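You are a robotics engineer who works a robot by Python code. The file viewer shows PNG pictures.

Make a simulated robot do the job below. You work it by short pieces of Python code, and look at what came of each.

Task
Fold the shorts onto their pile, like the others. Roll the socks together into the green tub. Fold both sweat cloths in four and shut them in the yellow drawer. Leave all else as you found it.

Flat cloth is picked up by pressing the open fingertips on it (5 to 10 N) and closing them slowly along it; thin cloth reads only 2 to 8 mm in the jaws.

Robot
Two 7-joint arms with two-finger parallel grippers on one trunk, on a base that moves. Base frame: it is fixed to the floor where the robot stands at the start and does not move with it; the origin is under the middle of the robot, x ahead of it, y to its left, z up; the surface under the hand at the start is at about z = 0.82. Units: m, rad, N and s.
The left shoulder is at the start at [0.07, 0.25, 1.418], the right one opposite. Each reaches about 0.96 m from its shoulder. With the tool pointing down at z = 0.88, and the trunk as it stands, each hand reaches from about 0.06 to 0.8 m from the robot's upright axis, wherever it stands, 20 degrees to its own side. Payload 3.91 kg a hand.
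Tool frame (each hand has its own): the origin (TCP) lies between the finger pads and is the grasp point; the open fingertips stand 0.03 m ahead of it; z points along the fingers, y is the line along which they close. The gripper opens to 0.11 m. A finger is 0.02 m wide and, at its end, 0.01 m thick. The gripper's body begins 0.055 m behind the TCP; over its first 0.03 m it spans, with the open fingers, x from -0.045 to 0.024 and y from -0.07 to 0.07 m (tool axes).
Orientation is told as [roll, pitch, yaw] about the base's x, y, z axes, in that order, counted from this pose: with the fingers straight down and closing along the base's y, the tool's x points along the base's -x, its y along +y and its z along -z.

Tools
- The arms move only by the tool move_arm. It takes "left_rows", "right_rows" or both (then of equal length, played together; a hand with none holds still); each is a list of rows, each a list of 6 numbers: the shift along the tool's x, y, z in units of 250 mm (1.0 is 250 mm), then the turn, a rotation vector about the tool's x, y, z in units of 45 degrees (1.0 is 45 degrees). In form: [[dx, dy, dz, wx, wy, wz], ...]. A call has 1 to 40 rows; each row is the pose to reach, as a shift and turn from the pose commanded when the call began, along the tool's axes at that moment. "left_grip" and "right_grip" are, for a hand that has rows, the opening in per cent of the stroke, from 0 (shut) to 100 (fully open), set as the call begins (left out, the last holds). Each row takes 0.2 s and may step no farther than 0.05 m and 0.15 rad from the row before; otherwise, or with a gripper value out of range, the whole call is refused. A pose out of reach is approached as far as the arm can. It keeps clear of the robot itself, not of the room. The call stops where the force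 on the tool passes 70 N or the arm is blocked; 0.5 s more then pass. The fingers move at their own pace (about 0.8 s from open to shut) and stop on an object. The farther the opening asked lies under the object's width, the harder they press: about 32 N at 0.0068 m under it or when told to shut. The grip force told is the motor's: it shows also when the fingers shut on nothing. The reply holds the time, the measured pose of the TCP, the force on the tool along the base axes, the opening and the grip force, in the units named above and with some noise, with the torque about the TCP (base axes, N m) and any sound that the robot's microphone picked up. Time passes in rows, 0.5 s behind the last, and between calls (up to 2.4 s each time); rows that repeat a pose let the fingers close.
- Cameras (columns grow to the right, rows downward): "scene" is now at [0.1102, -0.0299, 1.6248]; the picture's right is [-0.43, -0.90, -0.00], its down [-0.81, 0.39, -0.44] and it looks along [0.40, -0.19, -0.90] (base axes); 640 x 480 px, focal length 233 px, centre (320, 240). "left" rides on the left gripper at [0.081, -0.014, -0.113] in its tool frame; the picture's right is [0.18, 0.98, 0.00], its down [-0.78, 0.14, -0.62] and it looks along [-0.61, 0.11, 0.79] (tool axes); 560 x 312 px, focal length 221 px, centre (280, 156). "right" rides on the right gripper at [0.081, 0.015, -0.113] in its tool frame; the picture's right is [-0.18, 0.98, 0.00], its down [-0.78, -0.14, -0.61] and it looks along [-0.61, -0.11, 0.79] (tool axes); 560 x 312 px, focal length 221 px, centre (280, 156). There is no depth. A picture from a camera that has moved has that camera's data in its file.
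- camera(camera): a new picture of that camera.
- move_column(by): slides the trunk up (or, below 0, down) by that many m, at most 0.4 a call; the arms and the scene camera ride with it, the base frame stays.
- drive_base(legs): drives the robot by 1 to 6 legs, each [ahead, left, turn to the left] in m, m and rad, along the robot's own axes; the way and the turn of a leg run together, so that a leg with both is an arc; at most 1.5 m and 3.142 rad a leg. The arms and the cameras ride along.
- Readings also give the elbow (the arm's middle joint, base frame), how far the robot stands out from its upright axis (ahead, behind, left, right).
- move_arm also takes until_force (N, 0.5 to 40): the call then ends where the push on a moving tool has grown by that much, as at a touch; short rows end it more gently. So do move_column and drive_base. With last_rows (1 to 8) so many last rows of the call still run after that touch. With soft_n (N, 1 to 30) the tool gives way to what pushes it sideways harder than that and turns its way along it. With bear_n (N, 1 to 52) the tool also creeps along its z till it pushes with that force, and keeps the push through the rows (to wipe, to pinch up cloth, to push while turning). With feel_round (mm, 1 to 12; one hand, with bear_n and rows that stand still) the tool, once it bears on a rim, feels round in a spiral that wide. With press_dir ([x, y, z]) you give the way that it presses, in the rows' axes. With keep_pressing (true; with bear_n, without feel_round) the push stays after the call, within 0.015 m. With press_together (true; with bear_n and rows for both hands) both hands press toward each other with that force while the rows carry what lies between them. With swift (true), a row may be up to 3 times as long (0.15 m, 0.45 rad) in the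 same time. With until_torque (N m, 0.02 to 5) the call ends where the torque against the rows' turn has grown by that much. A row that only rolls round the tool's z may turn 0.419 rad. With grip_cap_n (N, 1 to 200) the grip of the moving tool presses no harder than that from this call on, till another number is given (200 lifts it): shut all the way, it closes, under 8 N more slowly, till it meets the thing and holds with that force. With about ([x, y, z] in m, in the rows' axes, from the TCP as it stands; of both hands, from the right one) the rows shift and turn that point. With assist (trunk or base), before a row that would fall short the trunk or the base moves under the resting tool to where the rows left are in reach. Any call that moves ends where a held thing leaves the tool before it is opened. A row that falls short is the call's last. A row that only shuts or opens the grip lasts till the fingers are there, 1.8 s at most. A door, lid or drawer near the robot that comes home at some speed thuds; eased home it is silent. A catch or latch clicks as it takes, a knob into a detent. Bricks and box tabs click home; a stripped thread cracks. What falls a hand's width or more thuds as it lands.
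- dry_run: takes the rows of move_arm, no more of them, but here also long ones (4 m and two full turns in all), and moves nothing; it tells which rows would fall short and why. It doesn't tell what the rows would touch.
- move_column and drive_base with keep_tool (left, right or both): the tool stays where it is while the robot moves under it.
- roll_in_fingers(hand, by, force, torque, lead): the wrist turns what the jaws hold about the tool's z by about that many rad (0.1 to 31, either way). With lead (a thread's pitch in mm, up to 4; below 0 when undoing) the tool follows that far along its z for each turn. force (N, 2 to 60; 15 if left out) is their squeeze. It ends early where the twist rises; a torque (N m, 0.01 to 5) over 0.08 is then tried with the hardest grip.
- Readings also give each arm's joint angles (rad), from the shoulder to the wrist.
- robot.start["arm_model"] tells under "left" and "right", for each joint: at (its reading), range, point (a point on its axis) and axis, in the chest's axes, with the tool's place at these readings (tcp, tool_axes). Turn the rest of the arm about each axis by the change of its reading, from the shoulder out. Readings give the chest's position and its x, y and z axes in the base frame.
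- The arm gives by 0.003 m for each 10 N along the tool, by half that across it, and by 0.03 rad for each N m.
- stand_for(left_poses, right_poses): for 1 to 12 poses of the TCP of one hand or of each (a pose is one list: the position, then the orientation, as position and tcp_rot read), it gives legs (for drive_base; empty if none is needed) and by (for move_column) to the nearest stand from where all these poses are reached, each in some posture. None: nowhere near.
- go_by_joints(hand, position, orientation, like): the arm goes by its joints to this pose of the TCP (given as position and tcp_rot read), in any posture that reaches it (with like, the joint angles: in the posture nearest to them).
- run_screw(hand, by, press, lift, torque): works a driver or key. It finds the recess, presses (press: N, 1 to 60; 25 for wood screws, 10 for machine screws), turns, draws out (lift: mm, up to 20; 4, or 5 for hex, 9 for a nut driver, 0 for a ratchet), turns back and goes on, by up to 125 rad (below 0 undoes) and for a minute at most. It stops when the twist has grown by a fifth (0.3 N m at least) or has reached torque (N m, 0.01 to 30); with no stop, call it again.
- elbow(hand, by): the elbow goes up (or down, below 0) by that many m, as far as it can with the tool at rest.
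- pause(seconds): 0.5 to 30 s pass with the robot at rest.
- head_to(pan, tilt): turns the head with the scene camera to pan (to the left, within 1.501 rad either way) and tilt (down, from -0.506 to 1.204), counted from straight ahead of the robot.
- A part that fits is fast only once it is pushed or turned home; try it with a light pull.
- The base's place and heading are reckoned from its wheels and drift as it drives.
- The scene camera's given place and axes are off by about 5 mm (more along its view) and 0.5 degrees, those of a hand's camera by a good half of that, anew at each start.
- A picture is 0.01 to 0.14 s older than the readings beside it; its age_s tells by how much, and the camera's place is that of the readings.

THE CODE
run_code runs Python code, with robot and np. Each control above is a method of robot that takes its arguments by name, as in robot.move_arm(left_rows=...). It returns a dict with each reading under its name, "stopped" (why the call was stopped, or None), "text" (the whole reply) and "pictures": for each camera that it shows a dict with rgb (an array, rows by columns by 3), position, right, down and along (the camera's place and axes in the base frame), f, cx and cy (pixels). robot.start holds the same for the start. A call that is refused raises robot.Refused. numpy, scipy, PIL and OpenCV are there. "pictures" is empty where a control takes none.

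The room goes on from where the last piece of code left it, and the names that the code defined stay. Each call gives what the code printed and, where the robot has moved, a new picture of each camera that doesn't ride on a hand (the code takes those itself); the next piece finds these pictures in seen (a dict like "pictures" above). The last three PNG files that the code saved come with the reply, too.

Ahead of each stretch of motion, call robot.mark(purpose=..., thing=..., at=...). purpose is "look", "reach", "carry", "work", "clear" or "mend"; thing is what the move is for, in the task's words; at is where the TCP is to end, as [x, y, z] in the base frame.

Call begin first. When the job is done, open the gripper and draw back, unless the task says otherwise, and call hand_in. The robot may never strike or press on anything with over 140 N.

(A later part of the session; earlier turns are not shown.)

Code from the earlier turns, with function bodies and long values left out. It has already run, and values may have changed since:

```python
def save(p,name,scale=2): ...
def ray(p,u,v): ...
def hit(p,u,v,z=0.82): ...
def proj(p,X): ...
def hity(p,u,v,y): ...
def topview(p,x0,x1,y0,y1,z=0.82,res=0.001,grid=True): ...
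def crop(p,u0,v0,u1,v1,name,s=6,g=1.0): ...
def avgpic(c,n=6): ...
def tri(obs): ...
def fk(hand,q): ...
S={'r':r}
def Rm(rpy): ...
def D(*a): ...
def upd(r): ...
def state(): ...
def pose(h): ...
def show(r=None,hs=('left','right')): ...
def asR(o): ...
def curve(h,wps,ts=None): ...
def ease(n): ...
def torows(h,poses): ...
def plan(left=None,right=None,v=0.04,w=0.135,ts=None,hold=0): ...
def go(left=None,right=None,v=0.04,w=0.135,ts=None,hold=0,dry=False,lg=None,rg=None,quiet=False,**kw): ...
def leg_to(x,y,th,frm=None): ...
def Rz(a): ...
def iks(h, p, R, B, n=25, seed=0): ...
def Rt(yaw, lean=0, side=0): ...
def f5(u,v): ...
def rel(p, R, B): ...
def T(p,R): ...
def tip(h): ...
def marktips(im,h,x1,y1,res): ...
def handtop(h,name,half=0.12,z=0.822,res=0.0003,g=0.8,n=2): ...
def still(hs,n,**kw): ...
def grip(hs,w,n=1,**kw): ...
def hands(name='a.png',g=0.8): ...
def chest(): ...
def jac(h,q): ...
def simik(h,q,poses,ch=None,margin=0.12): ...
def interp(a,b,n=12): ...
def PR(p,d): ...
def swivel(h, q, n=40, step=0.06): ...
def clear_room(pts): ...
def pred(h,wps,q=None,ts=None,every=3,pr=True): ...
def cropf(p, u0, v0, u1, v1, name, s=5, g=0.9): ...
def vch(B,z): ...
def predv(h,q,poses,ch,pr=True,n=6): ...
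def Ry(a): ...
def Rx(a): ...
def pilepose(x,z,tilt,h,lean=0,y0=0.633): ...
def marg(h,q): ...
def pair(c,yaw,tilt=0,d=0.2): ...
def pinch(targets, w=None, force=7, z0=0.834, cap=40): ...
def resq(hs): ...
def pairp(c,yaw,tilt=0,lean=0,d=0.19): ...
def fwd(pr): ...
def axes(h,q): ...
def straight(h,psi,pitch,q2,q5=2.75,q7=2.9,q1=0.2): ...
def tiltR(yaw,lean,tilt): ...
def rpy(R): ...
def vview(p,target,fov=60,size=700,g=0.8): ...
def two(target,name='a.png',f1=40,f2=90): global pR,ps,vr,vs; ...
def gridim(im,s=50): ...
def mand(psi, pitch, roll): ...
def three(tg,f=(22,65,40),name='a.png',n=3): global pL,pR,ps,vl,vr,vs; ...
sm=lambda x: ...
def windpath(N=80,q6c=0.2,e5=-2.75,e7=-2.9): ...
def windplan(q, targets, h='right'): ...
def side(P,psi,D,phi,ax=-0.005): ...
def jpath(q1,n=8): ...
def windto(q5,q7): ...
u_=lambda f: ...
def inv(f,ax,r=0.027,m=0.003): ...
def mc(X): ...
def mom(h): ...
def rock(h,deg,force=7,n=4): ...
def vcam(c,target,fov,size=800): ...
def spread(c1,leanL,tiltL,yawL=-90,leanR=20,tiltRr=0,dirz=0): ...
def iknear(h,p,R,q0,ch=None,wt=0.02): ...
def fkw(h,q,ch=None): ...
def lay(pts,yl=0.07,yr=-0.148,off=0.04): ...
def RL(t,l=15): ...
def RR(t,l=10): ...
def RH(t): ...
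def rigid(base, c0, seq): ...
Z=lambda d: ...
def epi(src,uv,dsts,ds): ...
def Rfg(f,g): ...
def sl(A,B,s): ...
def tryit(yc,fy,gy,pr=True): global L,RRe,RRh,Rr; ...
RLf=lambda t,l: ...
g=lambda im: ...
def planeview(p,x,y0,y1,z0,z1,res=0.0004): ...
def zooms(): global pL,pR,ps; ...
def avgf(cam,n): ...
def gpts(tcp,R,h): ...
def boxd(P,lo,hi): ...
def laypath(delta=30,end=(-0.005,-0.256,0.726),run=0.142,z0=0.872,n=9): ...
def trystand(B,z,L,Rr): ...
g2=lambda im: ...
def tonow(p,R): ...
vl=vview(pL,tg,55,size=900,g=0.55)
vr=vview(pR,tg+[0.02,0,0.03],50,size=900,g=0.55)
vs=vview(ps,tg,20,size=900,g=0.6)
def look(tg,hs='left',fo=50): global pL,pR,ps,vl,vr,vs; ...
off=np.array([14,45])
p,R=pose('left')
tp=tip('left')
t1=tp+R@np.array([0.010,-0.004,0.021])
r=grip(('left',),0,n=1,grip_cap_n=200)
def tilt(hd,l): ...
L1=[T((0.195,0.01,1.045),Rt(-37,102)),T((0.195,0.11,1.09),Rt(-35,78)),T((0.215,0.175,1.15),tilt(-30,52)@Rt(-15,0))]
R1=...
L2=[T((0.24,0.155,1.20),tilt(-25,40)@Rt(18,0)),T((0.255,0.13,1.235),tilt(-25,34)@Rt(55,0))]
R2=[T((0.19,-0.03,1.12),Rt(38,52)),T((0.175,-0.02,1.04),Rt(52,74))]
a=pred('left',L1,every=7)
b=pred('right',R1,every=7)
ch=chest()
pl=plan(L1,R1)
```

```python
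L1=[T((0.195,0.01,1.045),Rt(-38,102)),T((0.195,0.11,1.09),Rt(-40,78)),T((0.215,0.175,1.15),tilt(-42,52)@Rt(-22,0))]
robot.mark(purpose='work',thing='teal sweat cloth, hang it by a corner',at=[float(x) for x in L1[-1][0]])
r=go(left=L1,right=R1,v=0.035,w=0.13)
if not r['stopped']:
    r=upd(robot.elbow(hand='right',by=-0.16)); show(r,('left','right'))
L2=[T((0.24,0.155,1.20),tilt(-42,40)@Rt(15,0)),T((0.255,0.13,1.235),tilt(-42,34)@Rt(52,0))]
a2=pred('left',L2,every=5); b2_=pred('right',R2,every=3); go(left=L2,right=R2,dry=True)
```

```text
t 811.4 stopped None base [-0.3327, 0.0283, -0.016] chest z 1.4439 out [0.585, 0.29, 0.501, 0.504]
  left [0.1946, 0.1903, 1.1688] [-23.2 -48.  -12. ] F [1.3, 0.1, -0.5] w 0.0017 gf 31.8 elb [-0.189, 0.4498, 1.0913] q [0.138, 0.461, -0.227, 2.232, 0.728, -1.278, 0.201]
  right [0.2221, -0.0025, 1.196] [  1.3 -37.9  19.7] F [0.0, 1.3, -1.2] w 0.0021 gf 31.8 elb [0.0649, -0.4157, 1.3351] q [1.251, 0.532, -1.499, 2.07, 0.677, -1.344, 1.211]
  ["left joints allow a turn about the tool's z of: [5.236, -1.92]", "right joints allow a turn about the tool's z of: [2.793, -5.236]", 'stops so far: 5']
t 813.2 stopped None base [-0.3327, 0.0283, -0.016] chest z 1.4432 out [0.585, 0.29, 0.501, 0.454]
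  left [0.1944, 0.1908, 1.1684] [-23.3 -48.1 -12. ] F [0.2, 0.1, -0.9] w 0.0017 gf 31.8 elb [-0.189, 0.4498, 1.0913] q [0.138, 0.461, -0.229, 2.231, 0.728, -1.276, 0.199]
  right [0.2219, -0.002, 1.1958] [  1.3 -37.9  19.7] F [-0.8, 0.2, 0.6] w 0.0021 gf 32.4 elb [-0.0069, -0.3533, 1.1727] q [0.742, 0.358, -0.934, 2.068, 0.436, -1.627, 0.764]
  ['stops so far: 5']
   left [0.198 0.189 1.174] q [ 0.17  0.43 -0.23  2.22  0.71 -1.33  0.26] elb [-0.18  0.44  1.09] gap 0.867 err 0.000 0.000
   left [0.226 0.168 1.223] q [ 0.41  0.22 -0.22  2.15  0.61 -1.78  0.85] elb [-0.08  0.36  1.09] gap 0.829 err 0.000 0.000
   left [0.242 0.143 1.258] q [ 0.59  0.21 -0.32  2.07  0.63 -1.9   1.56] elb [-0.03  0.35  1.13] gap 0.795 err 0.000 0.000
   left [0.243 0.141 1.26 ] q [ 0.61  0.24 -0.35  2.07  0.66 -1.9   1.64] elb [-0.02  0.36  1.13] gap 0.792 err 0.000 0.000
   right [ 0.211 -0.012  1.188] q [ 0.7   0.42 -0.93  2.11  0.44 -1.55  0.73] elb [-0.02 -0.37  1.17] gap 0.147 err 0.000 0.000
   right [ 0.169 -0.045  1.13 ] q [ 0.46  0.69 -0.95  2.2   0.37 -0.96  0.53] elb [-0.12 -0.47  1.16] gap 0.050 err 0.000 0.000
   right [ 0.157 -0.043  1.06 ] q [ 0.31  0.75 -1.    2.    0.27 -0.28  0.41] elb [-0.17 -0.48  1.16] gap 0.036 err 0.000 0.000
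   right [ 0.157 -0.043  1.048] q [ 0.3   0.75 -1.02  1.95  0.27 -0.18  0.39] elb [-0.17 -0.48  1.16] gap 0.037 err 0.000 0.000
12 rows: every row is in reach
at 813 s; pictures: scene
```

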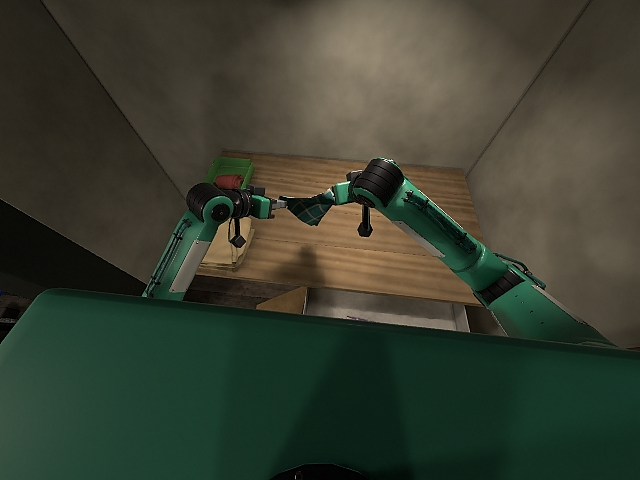

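```python
L2=[T((0.24,0.165,1.20),tilt(-42,40)@Rt(15,0)),T((0.26,0.15,1.235),tilt(-42,34)@Rt(52,0))]
R2=[T((0.205,-0.012,1.13),Rt(30,52)),T((0.18,0.01,1.045),Rt(42,74))]
b2_=pred('right',R2,every=30); gp=min(clear_room(x[1]) for x in b2_); print(gp)
if gp>0.055:
    robot.mark(purpose='reach',thing='teal sweat cloth, second corner',at=[0.24,0.10,1.02])
    r=grip(('right',),0.035,n=1,grip_cap_n=200)
    r=go(left=L2,right=R2,v=0.03,w=0.12,hold=4)
    _=avgpic('scene',6)
    look(np.array([0.25,0.14,1.05]),'right',65)
```

```text
right [ 0.212 -0.009  1.187] q [ 0.7   0.41 -0.94  2.11  0.41 -1.54  0.74] elb [-0.02 -0.37  1.17] gap 0.150 err 0.000 0.000
   right [ 0.159 -0.009  1.053] q [ 0.21  0.6  -0.95  1.99 -0.17 -0.39  0.72] elb [-0.19 -0.44  1.12] gap 0.089 err 0.000 0.000
0.06907102048498202
t 818.0 stopped None base [-0.3327, 0.0283, -0.016] chest z 1.4419 out [0.612, 0.29, 0.443, 0.546]
  left [0.25, 0.1593, 1.2609] [-33.7   2.4  51.3] F [-0.3, -0.4, -1.3] w 0.0017 gf 31.7 elb [-0.0188, 0.3923, 1.1444] q [0.627, 0.318, -0.349, 2.059, 0.744, -1.857, 1.662]
  right [0.1595, -0.0106, 1.0523] [  0.6 -74.1  41.4] F [0.8, 1.0, 0.4] w 0.0351 gf 0.1 elb [-0.1885, -0.437, 1.114] q [0.202, 0.6, -0.949, 1.991, -0.182, -0.393, 0.723]
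  ["left joints allow a turn about the tool's z of: [5.061, -1.571]", "right joints allow a turn about the tool's z of: [3.316, -5.236]", 'stops so far: 5']
at 822 s; pictures: scene, a.png, b.png
```

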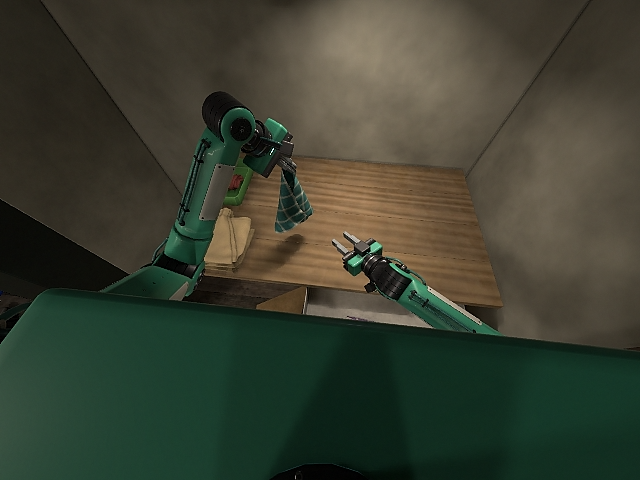

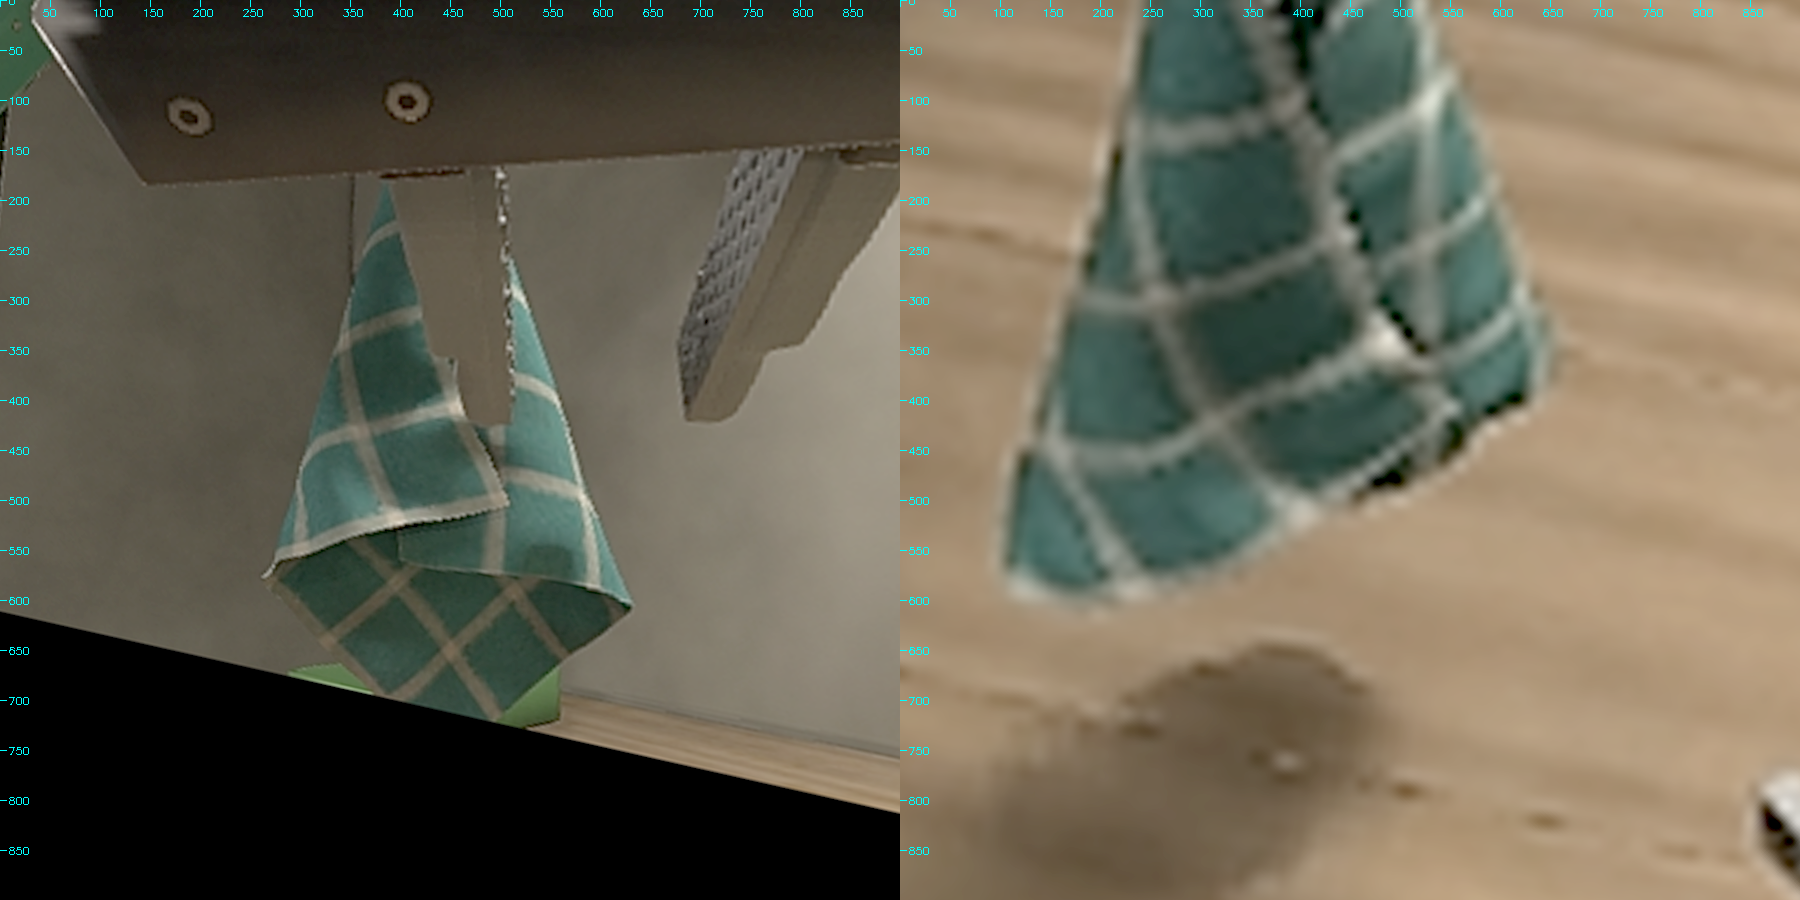

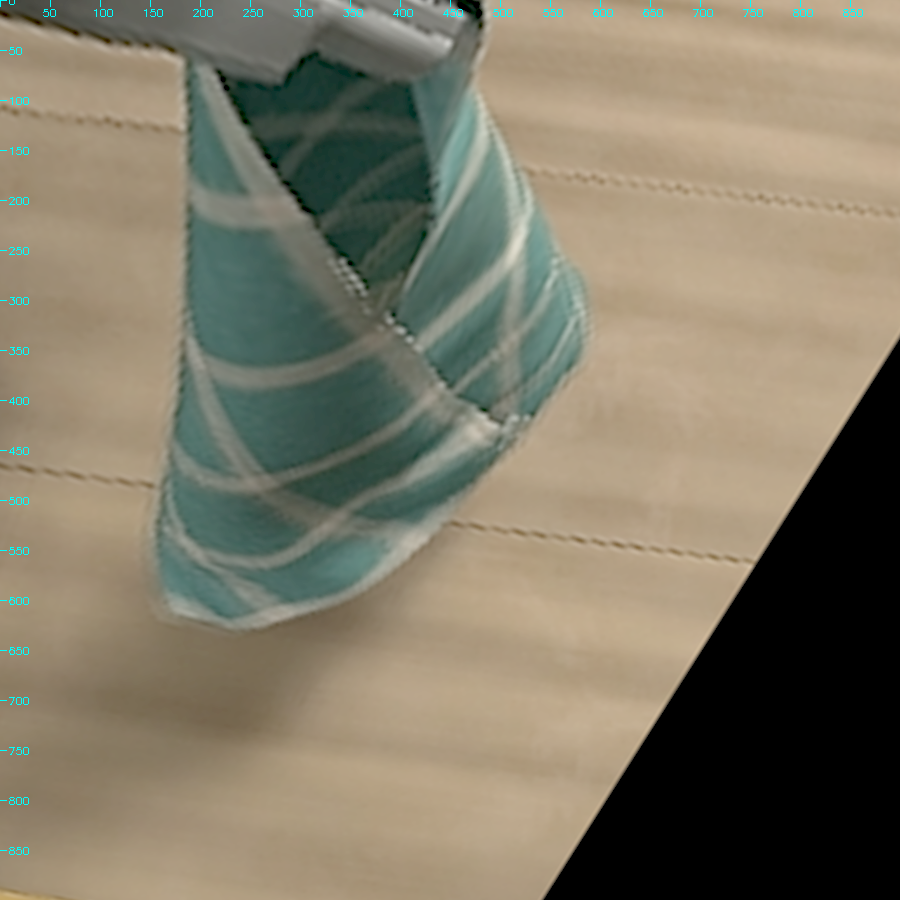

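```python
look(np.array([0.25,0.13,1.03]),'right',45)
p,R=pose('right'); w=S['r']['right_grip_width']
print(tip('left'),pose('left')[1].round(2))
```

```text
[0.2624 0.1481 1.236 ] [[-0.62 -0.66  0.41]
 [-0.78  0.5  -0.37]
 [ 0.04 -0.56 -0.83]]
at 822 s; pictures: a.png, b.png
```

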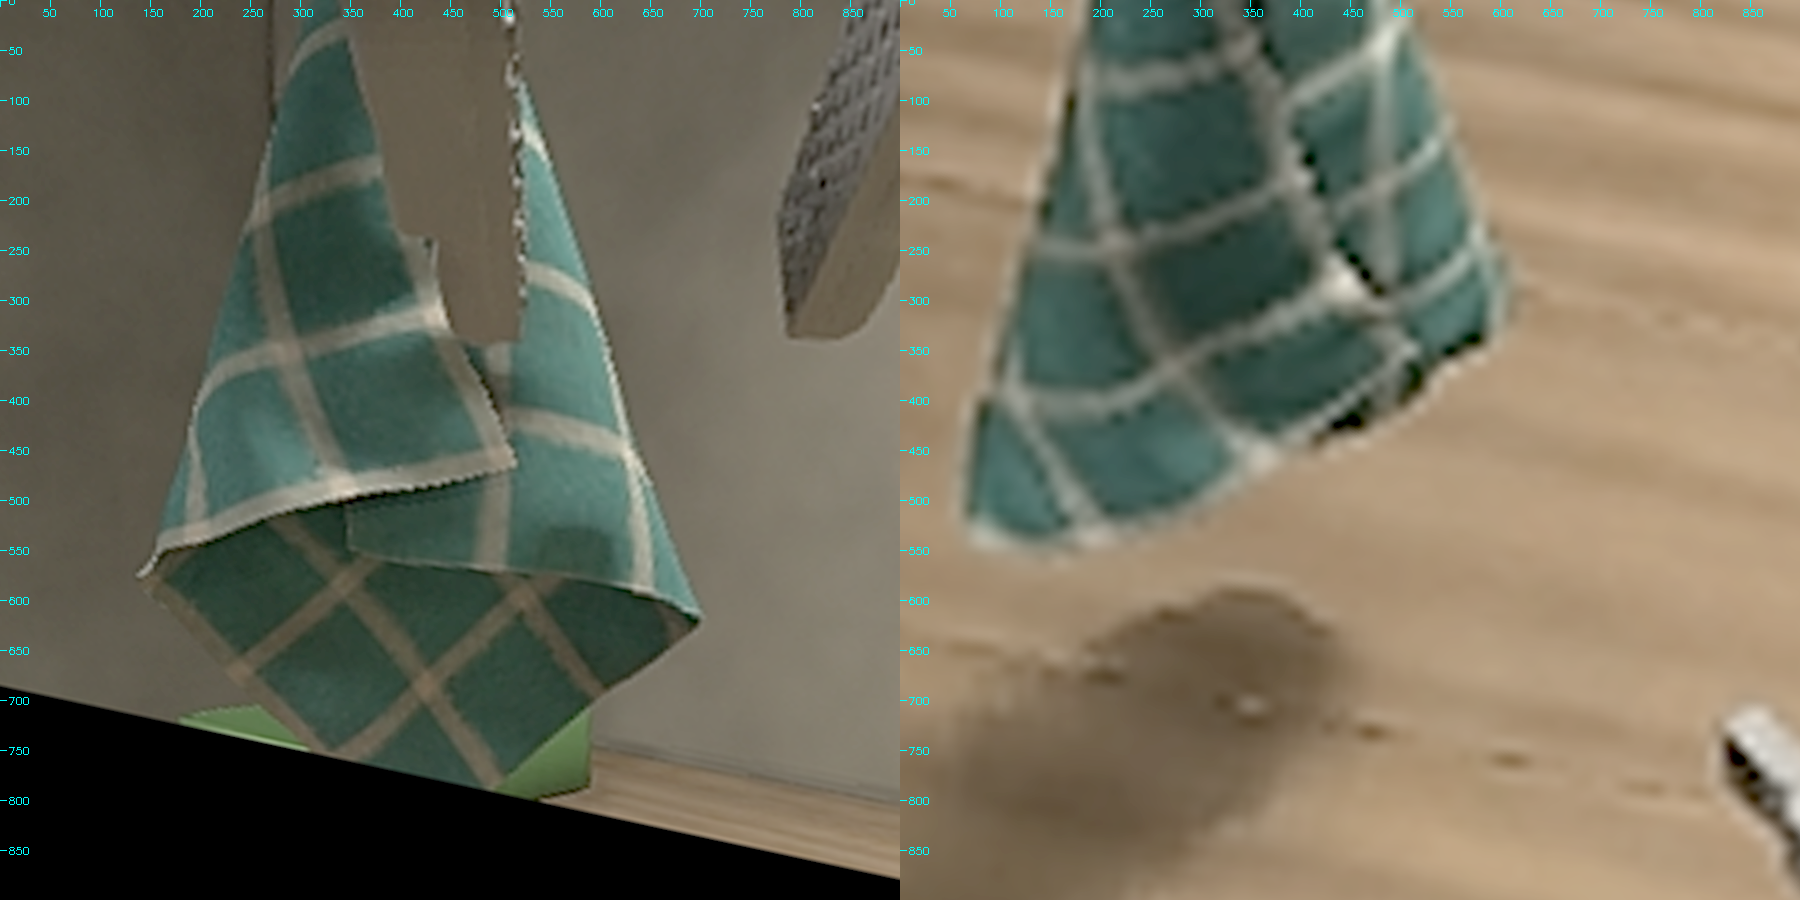

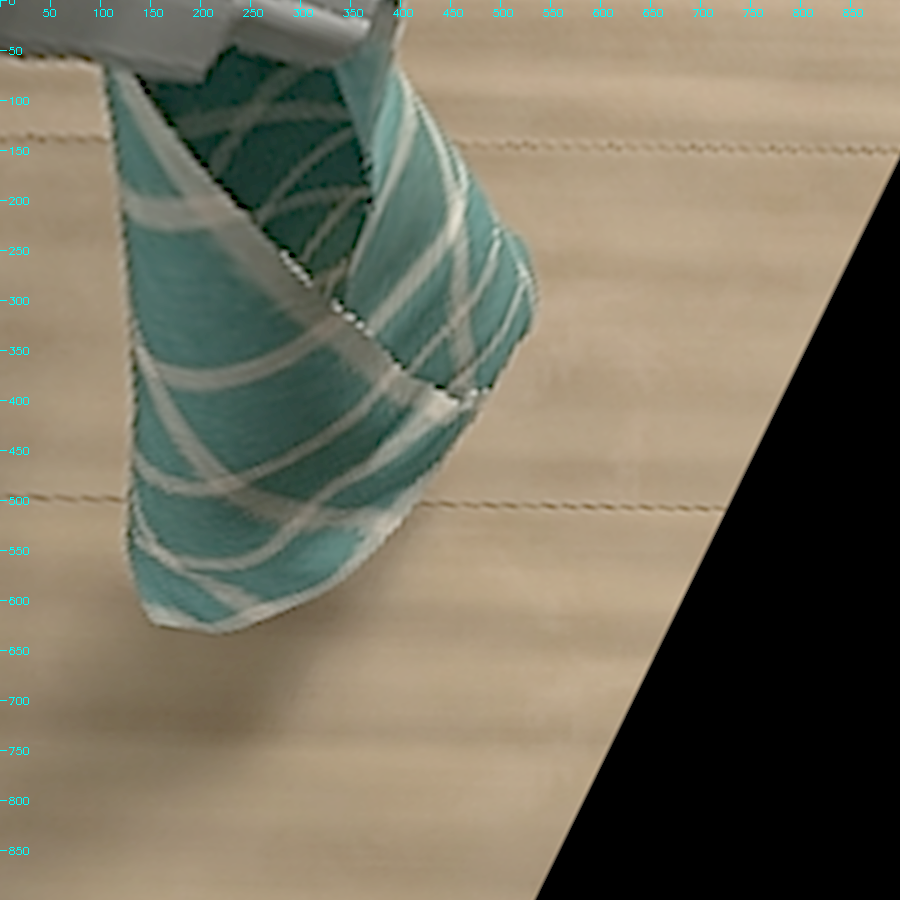

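```python
for nm,ur,us,ul in (('A corner',(516,465),(515,350),(478,395)),('A bottom stripe',(340,492),(350,465),(395,520)),('A edge stripe',(440,310),(455,272),None),('A cross',(290,355),(270,372),(310,515)),
                    ('B corner',(350,550),(418,440),None),('B bottom stripe',(488,570),(520,378),None),('B stripe2',(645,592),(590,325),None)):
    ob=[(vr,*ur),(vs,*(np.array(us)+off))]
    X,e=tri(ob); s='%s %s %s'%(nm,X.round(4),e)
    if ul: X2,e2=tri([(vr,*ur),(vl,*ul)]); s+=' | L %s %s'%(X2.round(4),e2)
    print(s)
```

```text
A corner [0.2684 0.1174 1.0278] [array([14.4, -6.1]), array([-13.8,  10.5])] | L [0.2673 0.1218 1.0263] [array([-0.1,  0. ]), array([ 0.1, -0.1])]
A bottom stripe [0.2317 0.15   1.02  ] [array([11.2, -4.8]), array([-9.5,  9.7])] | L [0.2299 0.1476 1.0189] [array([11.1, -1.5]), array([-6.3,  8.6])]
A edge stripe [0.2537 0.1307 1.0715] [array([18.2, -7.9]), array([-18.5,  14.3])]
A cross [0.2265 0.1672 1.0594] [array([10.9, -4.5]), array([-10.1,  10.1])] | L [0.2244 0.1666 1.058 ] [array([ 6. , -0.5]), array([-3.9,  5.5])]
B corner [0.2403 0.1418 1.0086] [array([ 44.5, -21. ]), array([-36.6,  39.1])]
B bottom stripe [0.2717 0.1219 1.0023] [array([ 39.2, -17.9]), array([-35.3,  30.8])]
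B stripe2 [0.3081 0.1045 0.9923] [array([13.8, -5.5]), array([-13.4,   9. ])]
at 822 s; pictures: none, as the robot has not moved
```

```python
tl=tip('left'); RL=pose('left')[1]; CA=np.array([0.2675,0.120,1.027]); sp=-58
ap=np.array([0.262,0.115,1.236])
wl=[T(tl+(ap-tl)*s,Z(sp*s)@RL) for s in (0.5,1.0)]
C2=ap+Z(sp)@(CA-tl); hd=138+sp; Rg=Rt(hd,88); zf=Rg[:,2]; nin=Z(hd-90)@np.array([1,0,0.]); print(C2,hd)
pre=C2+[0,0,0.010]-0.062*zf-0.012*nin
wr=[T((0.195,0.012,1.04),Rt(62,82)),T(pre,Rg)]
a=pred('left',wl,every=6); b=pred('right',wr+[T(C2+0.02*zf,Rg)],every=3); go(left=wl,right=wr,dry=True)
```

```text
[0.2409 0.0958 1.027 ] 80
   left [0.251 0.158 1.261] q [ 0.64  0.32 -0.35  2.04  0.78 -1.85  1.61] elb [-0.02  0.39  1.15] gap 0.814 err 0.000 0.000
   left [0.262 0.137 1.261] q [ 0.78  0.34 -0.41  1.75  1.23 -1.89  0.94] elb [0.02 0.4  1.19] gap 0.823 err 0.000 0.000
   left [0.265 0.131 1.261] q [ 0.84  0.36 -0.48  1.68  1.32 -1.89  0.81] elb [0.04 0.41 1.2 ] gap 0.815 err 0.000 0.000
   right [ 0.162 -0.012  1.051] q [ 0.24  0.63 -0.98  1.96 -0.14 -0.31  0.72] elb [-0.18 -0.45  1.12] gap 0.075 err 0.000 0.000
   right [ 0.186 -0.013  1.043] q [ 0.56  0.71 -1.26  1.73 -0.02  0.21  0.76] elb [-0.1  -0.47  1.18] gap 0.043 err 0.000 0.000
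   right [0.224 0.029 1.037] q [ 0.77  0.56 -1.44  1.42 -0.05  0.57  0.87] elb [-0.02 -0.42  1.19] gap 0.099 err 0.000 0.000
   right [0.239 0.086 1.027] q [ 0.79  0.42 -1.45  1.31 -0.05  0.54  0.87] elb [-0.   -0.37  1.18] gap 0.153 err 0.000 0.000
9 rows: every row is in reach
at 822 s; pictures: scene
```

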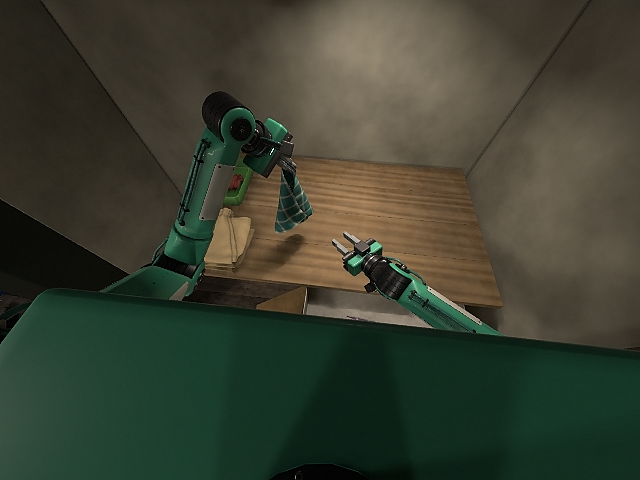

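```python
ap=np.array([0.265,0.14,1.236])
wl=[T(tl+(ap-tl)*s,Z(sp*s)@RL) for s in (0.5,1.0)]
C2=ap+Z(sp)@(CA-tl); pre=C2+[0,0,0.010]-0.062*zf-0.012*nin
wr=[T((0.20,0.036,1.04),Rt(60,81)),T(pre,Rg)]
b=pred('right',wr,every=30); gp=min(clear_room(x[1]) for x in b); print(gp)
if gp>0.055:
    robot.mark(purpose='reach',thing='teal sweat cloth, second corner',at=[float(x) for x in T(C2+0.02*zf,Rg)[0]])
    r=go(left=wl,right=wr,v=0.02,w=0.09,rg=0.024,hold=3)
    _=avgpic('scene',8)
    look(C2,'right',42)
```

```text
right [ 0.164 -0.007  1.051] q [ 0.25  0.62 -0.98  1.95 -0.14 -0.31  0.72] elb [-0.18 -0.44  1.12] gap 0.078 err 0.000 0.000
   right [0.216 0.032 1.04 ] q [ 0.78  0.57 -1.46  1.45 -0.01  0.55  0.84] elb [-0.02 -0.42  1.2 ] gap 0.096 err 0.000 0.000
0.06134018864077824
t 825.8 stopped None base [-0.3327, 0.0283, -0.016] chest z 1.444 out [0.676, 0.29, 0.525, 0.525]
  left [0.2677, 0.1572, 1.2605] [-33.9   2.2  -6.5] F [0.1, -0.3, 0.5] w 0.0017 gf 31.5 elb [0.0287, 0.462, 1.2363] q [0.899, 0.52, -0.614, 1.682, 1.473, -1.752, 0.801]
  right [0.214, 0.0336, 1.0386] [ -3.  -87.8  82.8] F [0.2, 0.5, 0.3] w 0.0238 gf 0.1 elb [-0.0278, -0.4284, 1.193] q [0.759, 0.565, -1.443, 1.459, -0.045, 0.536, 0.853]
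  ["left joints allow a turn about the tool's z of: [3.665, -2.269]", "right joints allow a turn about the tool's z of: [2.793, -4.538]", 'stops so far: 5']
at 827 s; pictures: scene, a.png, b.png
```

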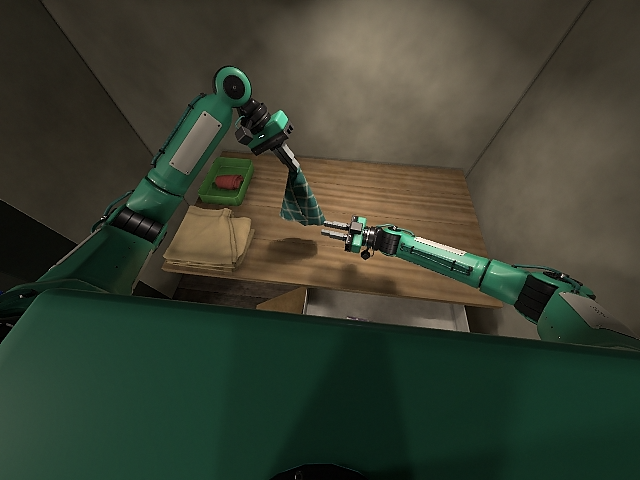

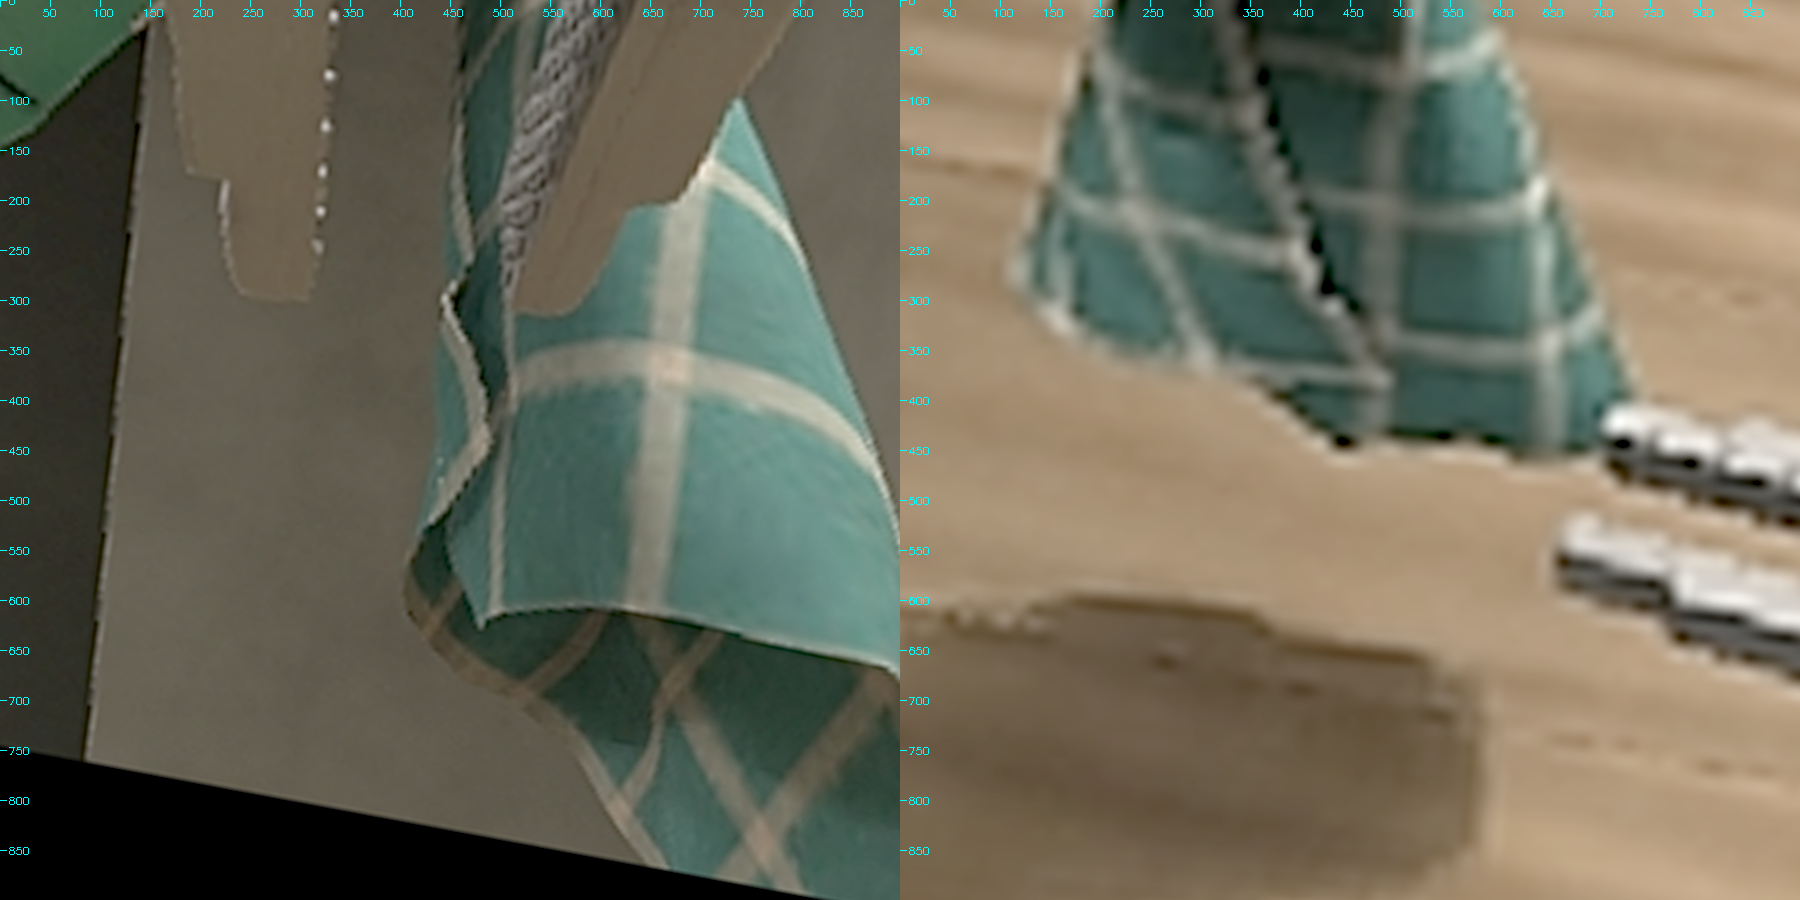

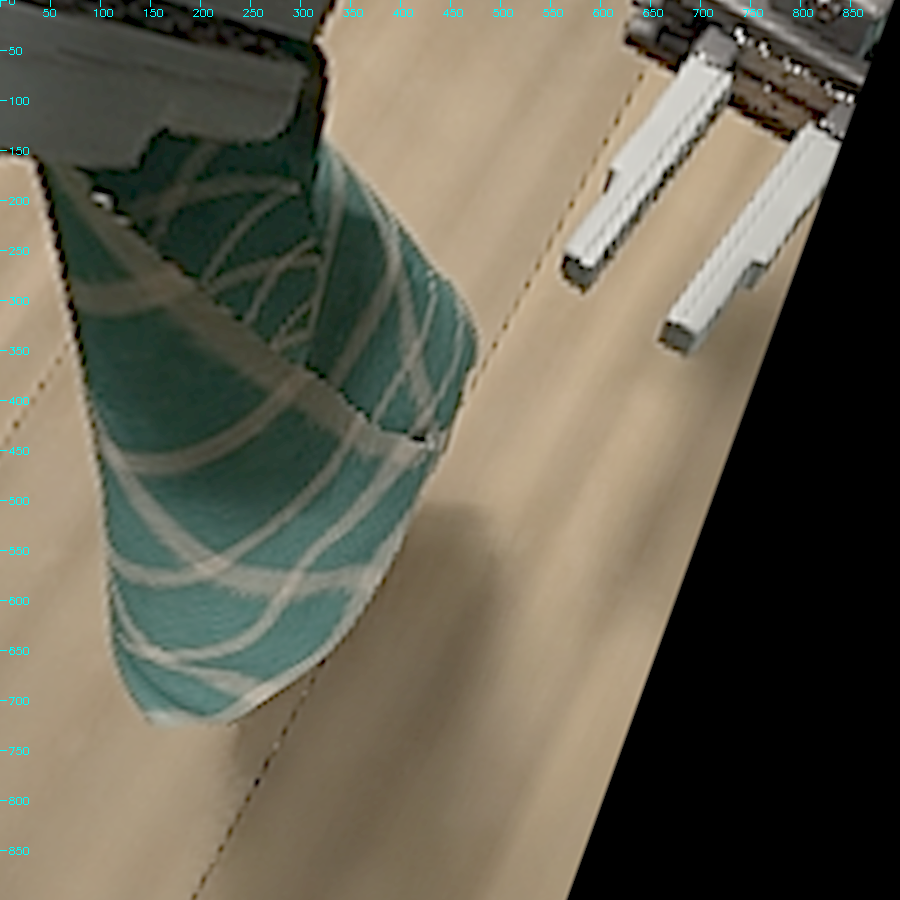

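```python
p,R=pose('right'); w=S['r']['right_grip_width']; tp=tip('right'); print(R.round(2))
for s in (1,-1):
    q=p+0.03*R[:,2]+s*(w/2+0.004)*R[:,1]-0.008*R[:,0]; q2=p+0.03*R[:,2]+s*(w/2)*R[:,1]+0.01*R[:,0]; print(q.round(3),'S',proj(vs,q).round(0),'L',proj(vl,q).round(0),'R',proj(vr,q2).round(0))
for nm,ur,us,ul in (('A corner',(492,440),(492,380),(438,445)),('A edge stripe',(445,297),(410,258),(392,432)),('A bottom stripe',(428,527),(310,372),(378,575)),
                    ('B cross1',(508,390),(480,340),(432,385)),('B cross2',(672,368),(645,345),(440,300)),('B bottom1',(495,610),(478,432),None),('B corner',(482,628),(345,385),None)):
    X,e=tri([(vr,*ur),(vs,*(np.array(us)+off))]); s='%s S tool %s %s'%(nm,(R.T@(X-tp)).round(4),np.round(e,0).tolist())
    if ul: X2,e2=tri([(vr,*ur),(vl,*ul)]); s+=' | L tool %s %s'%((R.T@(X2-tp)).round(4),np.round(e2,0).tolist())
    print(s)
```

```text
[[-0.   -0.98  0.18]
 [-0.04  0.18  0.98]
 [-1.   -0.   -0.04]]
[0.204 0.066 1.045] S [649. 578.] L [665. 323.] R [321. 306.]
[0.235 0.061 1.045] S [694. 473.] L [571. 262.] R [495. 315.]
A corner S tool [ 0.0079 -0.0226  0.0517] [[12.0, -8.0], [-6.0, 9.0]] | L tool [ 0.0065 -0.0197  0.0619] [[-12.0, 3.0], [-5.0, -7.0]]
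A edge stripe S tool [-0.0321 -0.0189  0.0717] [[21.0, -13.0], [-13.0, 17.0]] | L tool [-0.0322 -0.0183  0.0758] [[14.0, -5.0], [8.0, 10.0]]
A bottom stripe S tool [ 0.0129 -0.0149  0.0961] [[4.0, -3.0], [-2.0, 4.0]] | L tool [ 0.0125 -0.0122  0.1016] [[-11.0, 2.0], [-6.0, -6.0]]
B cross1 S tool [-0.0032 -0.0259  0.0555] [[9.0, -6.0], [-5.0, 6.0]] | L tool [-0.0014 -0.0256  0.0518] [[11.0, -4.0], [4.0, 6.0]]
B cross2 S tool [ 0.0066 -0.0453  0.0198] [[10.0, -7.0], [-5.0, 6.0]] | L tool [ 0.0059 -0.0443  0.0258] [[-8.0, 4.0], [-2.0, -4.0]]
B bottom1 S tool [ 0.037  -0.0247  0.0575] [[19.0, -12.0], [-8.0, 13.0]]
B corner S tool [ 0.0341 -0.027   0.0937] [[10.0, -6.0], [-5.0, 8.0]]
at 827 s; pictures: none, as the robot has not moved
```

```python
tp0=tp.copy(); R0r=R.copy()
W=lambda v:T(tp0+R0r@np.array(v),R0r)
robot.mark(purpose='reach',thing='teal sweat cloth, second corner',at=[float(x) for x in W((-0.001,-0.015,0.081))[0]])
r=go(right=[W((-0.018,-0.004,0.028)),W((-0.024,-0.0155,0.058)),W((-0.022,-0.0165,0.087))],v=0.022)
look(tp0+R0r@np.array([-0.005,-0.02,0.07]),'right',42)
```

```text
t 828.2 stopped None base [-0.3327, 0.0283, -0.016] chest z 1.444 out [0.676, 0.29, 0.526, 0.456]
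  right [0.2476, 0.1179, 1.0572] [ -2.1 -87.9  82.2] F [-0.6, 0.2, 0.9] w 0.0238 gf 0.0 elb [0.01, -0.3574, 1.1922] q [0.834, 0.379, -1.464, 1.337, -0.047, 0.471, 0.906]
  ["right joints allow a turn about the tool's z of: [2.793, -4.538]", 'stops so far: 5']
at 829 s; pictures: scene, a.png, b.png
```

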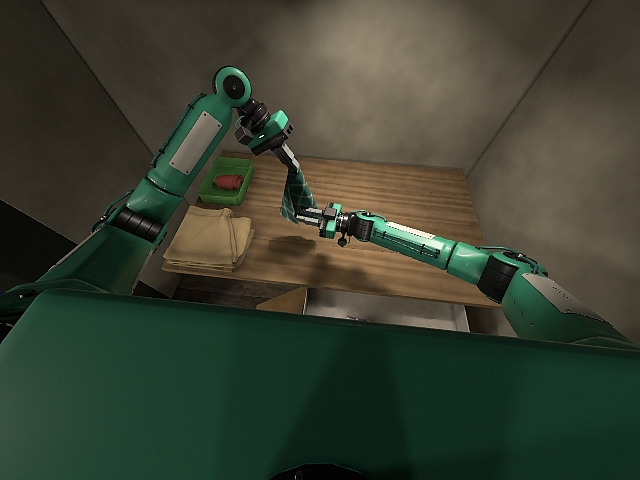

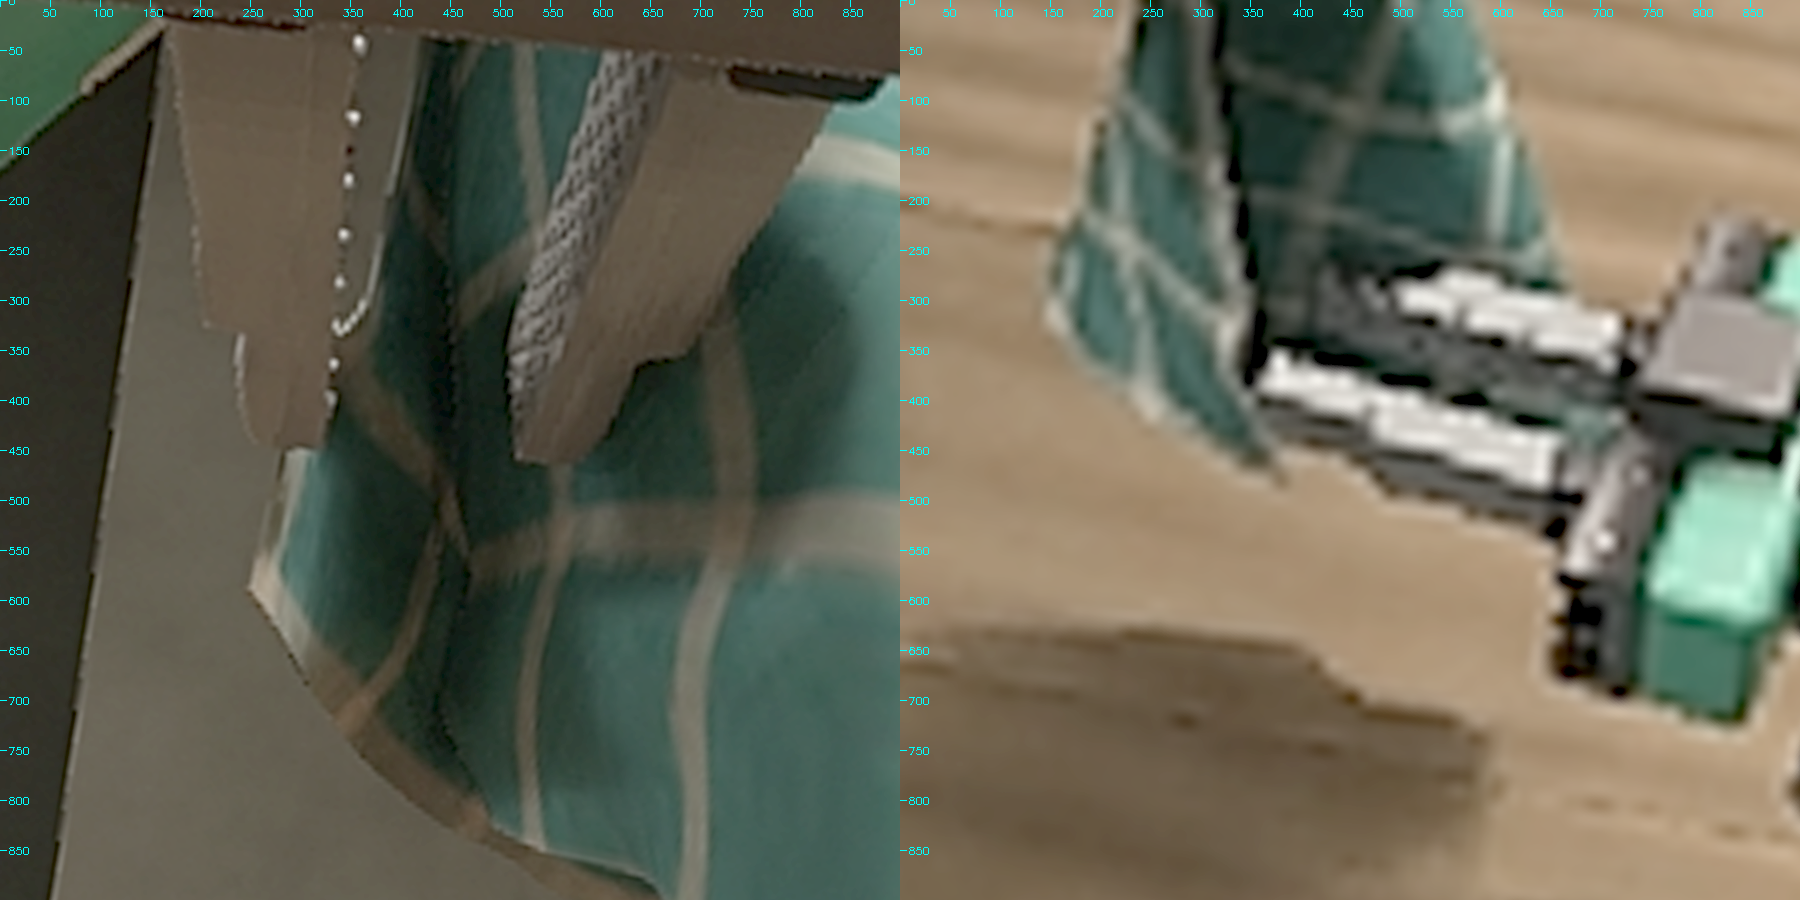

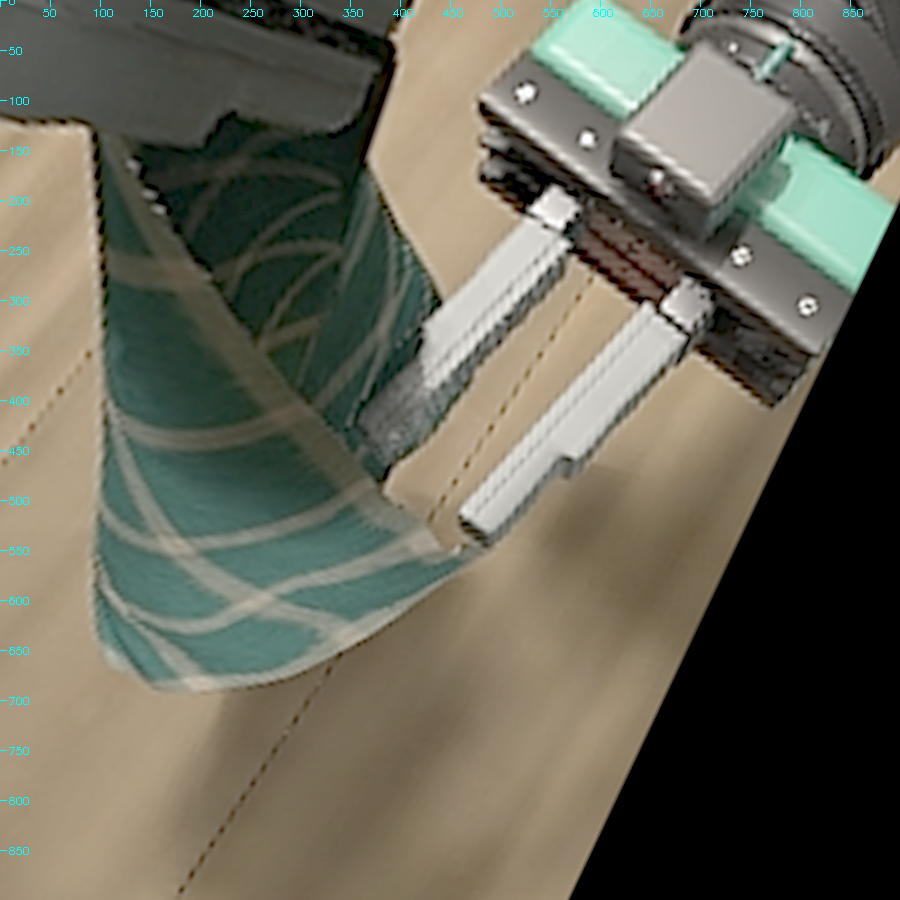

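```python
look(tp0+R0r@np.array([-0.005,-0.02,0.07]),'right',42)
p,R=pose('right'); w=S['r']['right_grip_width']; tp=tip('right')
for s in (1,-1):
    q=p+0.03*R[:,2]+s*(w/2+0.004)*R[:,1]-0.008*R[:,0]; q2=p+0.03*R[:,2]+s*(w/2)*R[:,1]+0.01*R[:,0]; print(q.round(3),'S',proj(vs,q).round(0),'L',proj(vl,q).round(0),'R',proj(vr,q2).round(0))
for nm,ur,us,ul in (('A corner',(250,590),(383,485),(487,545)),('A edge stripe',(335,330),(342,330),(430,530)),('A bottom stripe',(335,725),(250,415),(345,645))):
    X,e=tri([(vr,*ur),(vs,*(np.array(us)+off))]); s='%s S tool %s %s'%(nm,(R.T@(X-tp)).round(4),np.round(e,0).tolist())
    if ul: X2,e2=tri([(vr,*ur),(vl,*ul)]); s+=' | L tool %s %s'%((R.T@(X2-tp)).round(4),np.round(e2,0).tolist())
    print(s)
```

```text
[0.237 0.15  1.064] S [346. 420.] L [453. 520.] R [333. 459.]
[0.268 0.145 1.064] S [398. 322.] L [360. 440.] R [505. 467.]
A corner S tool [ 0.0314  0.0187 -0.0106] [[22.0, -12.0], [-5.0, 11.0]] | L tool [ 0.0319  0.0214 -0.0071] [[0.0, -0.0], [0.0, 0.0]]
A edge stripe S tool [-0.0136  0.01    0.0015] [[17.0, -10.0], [-7.0, 10.0]] | L tool [-0.0145  0.0133  0.0064] [[-7.0, 1.0], [-3.0, -3.0]]
A bottom stripe S tool [0.0373 0.0066 0.0307] [[19.0, -12.0], [-6.0, 12.0]] | L tool [0.037  0.0092 0.0398] [[-1.0, 0.0], [-0.0, -0.0]]
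at 829 s; pictures: a.png, b.png
```

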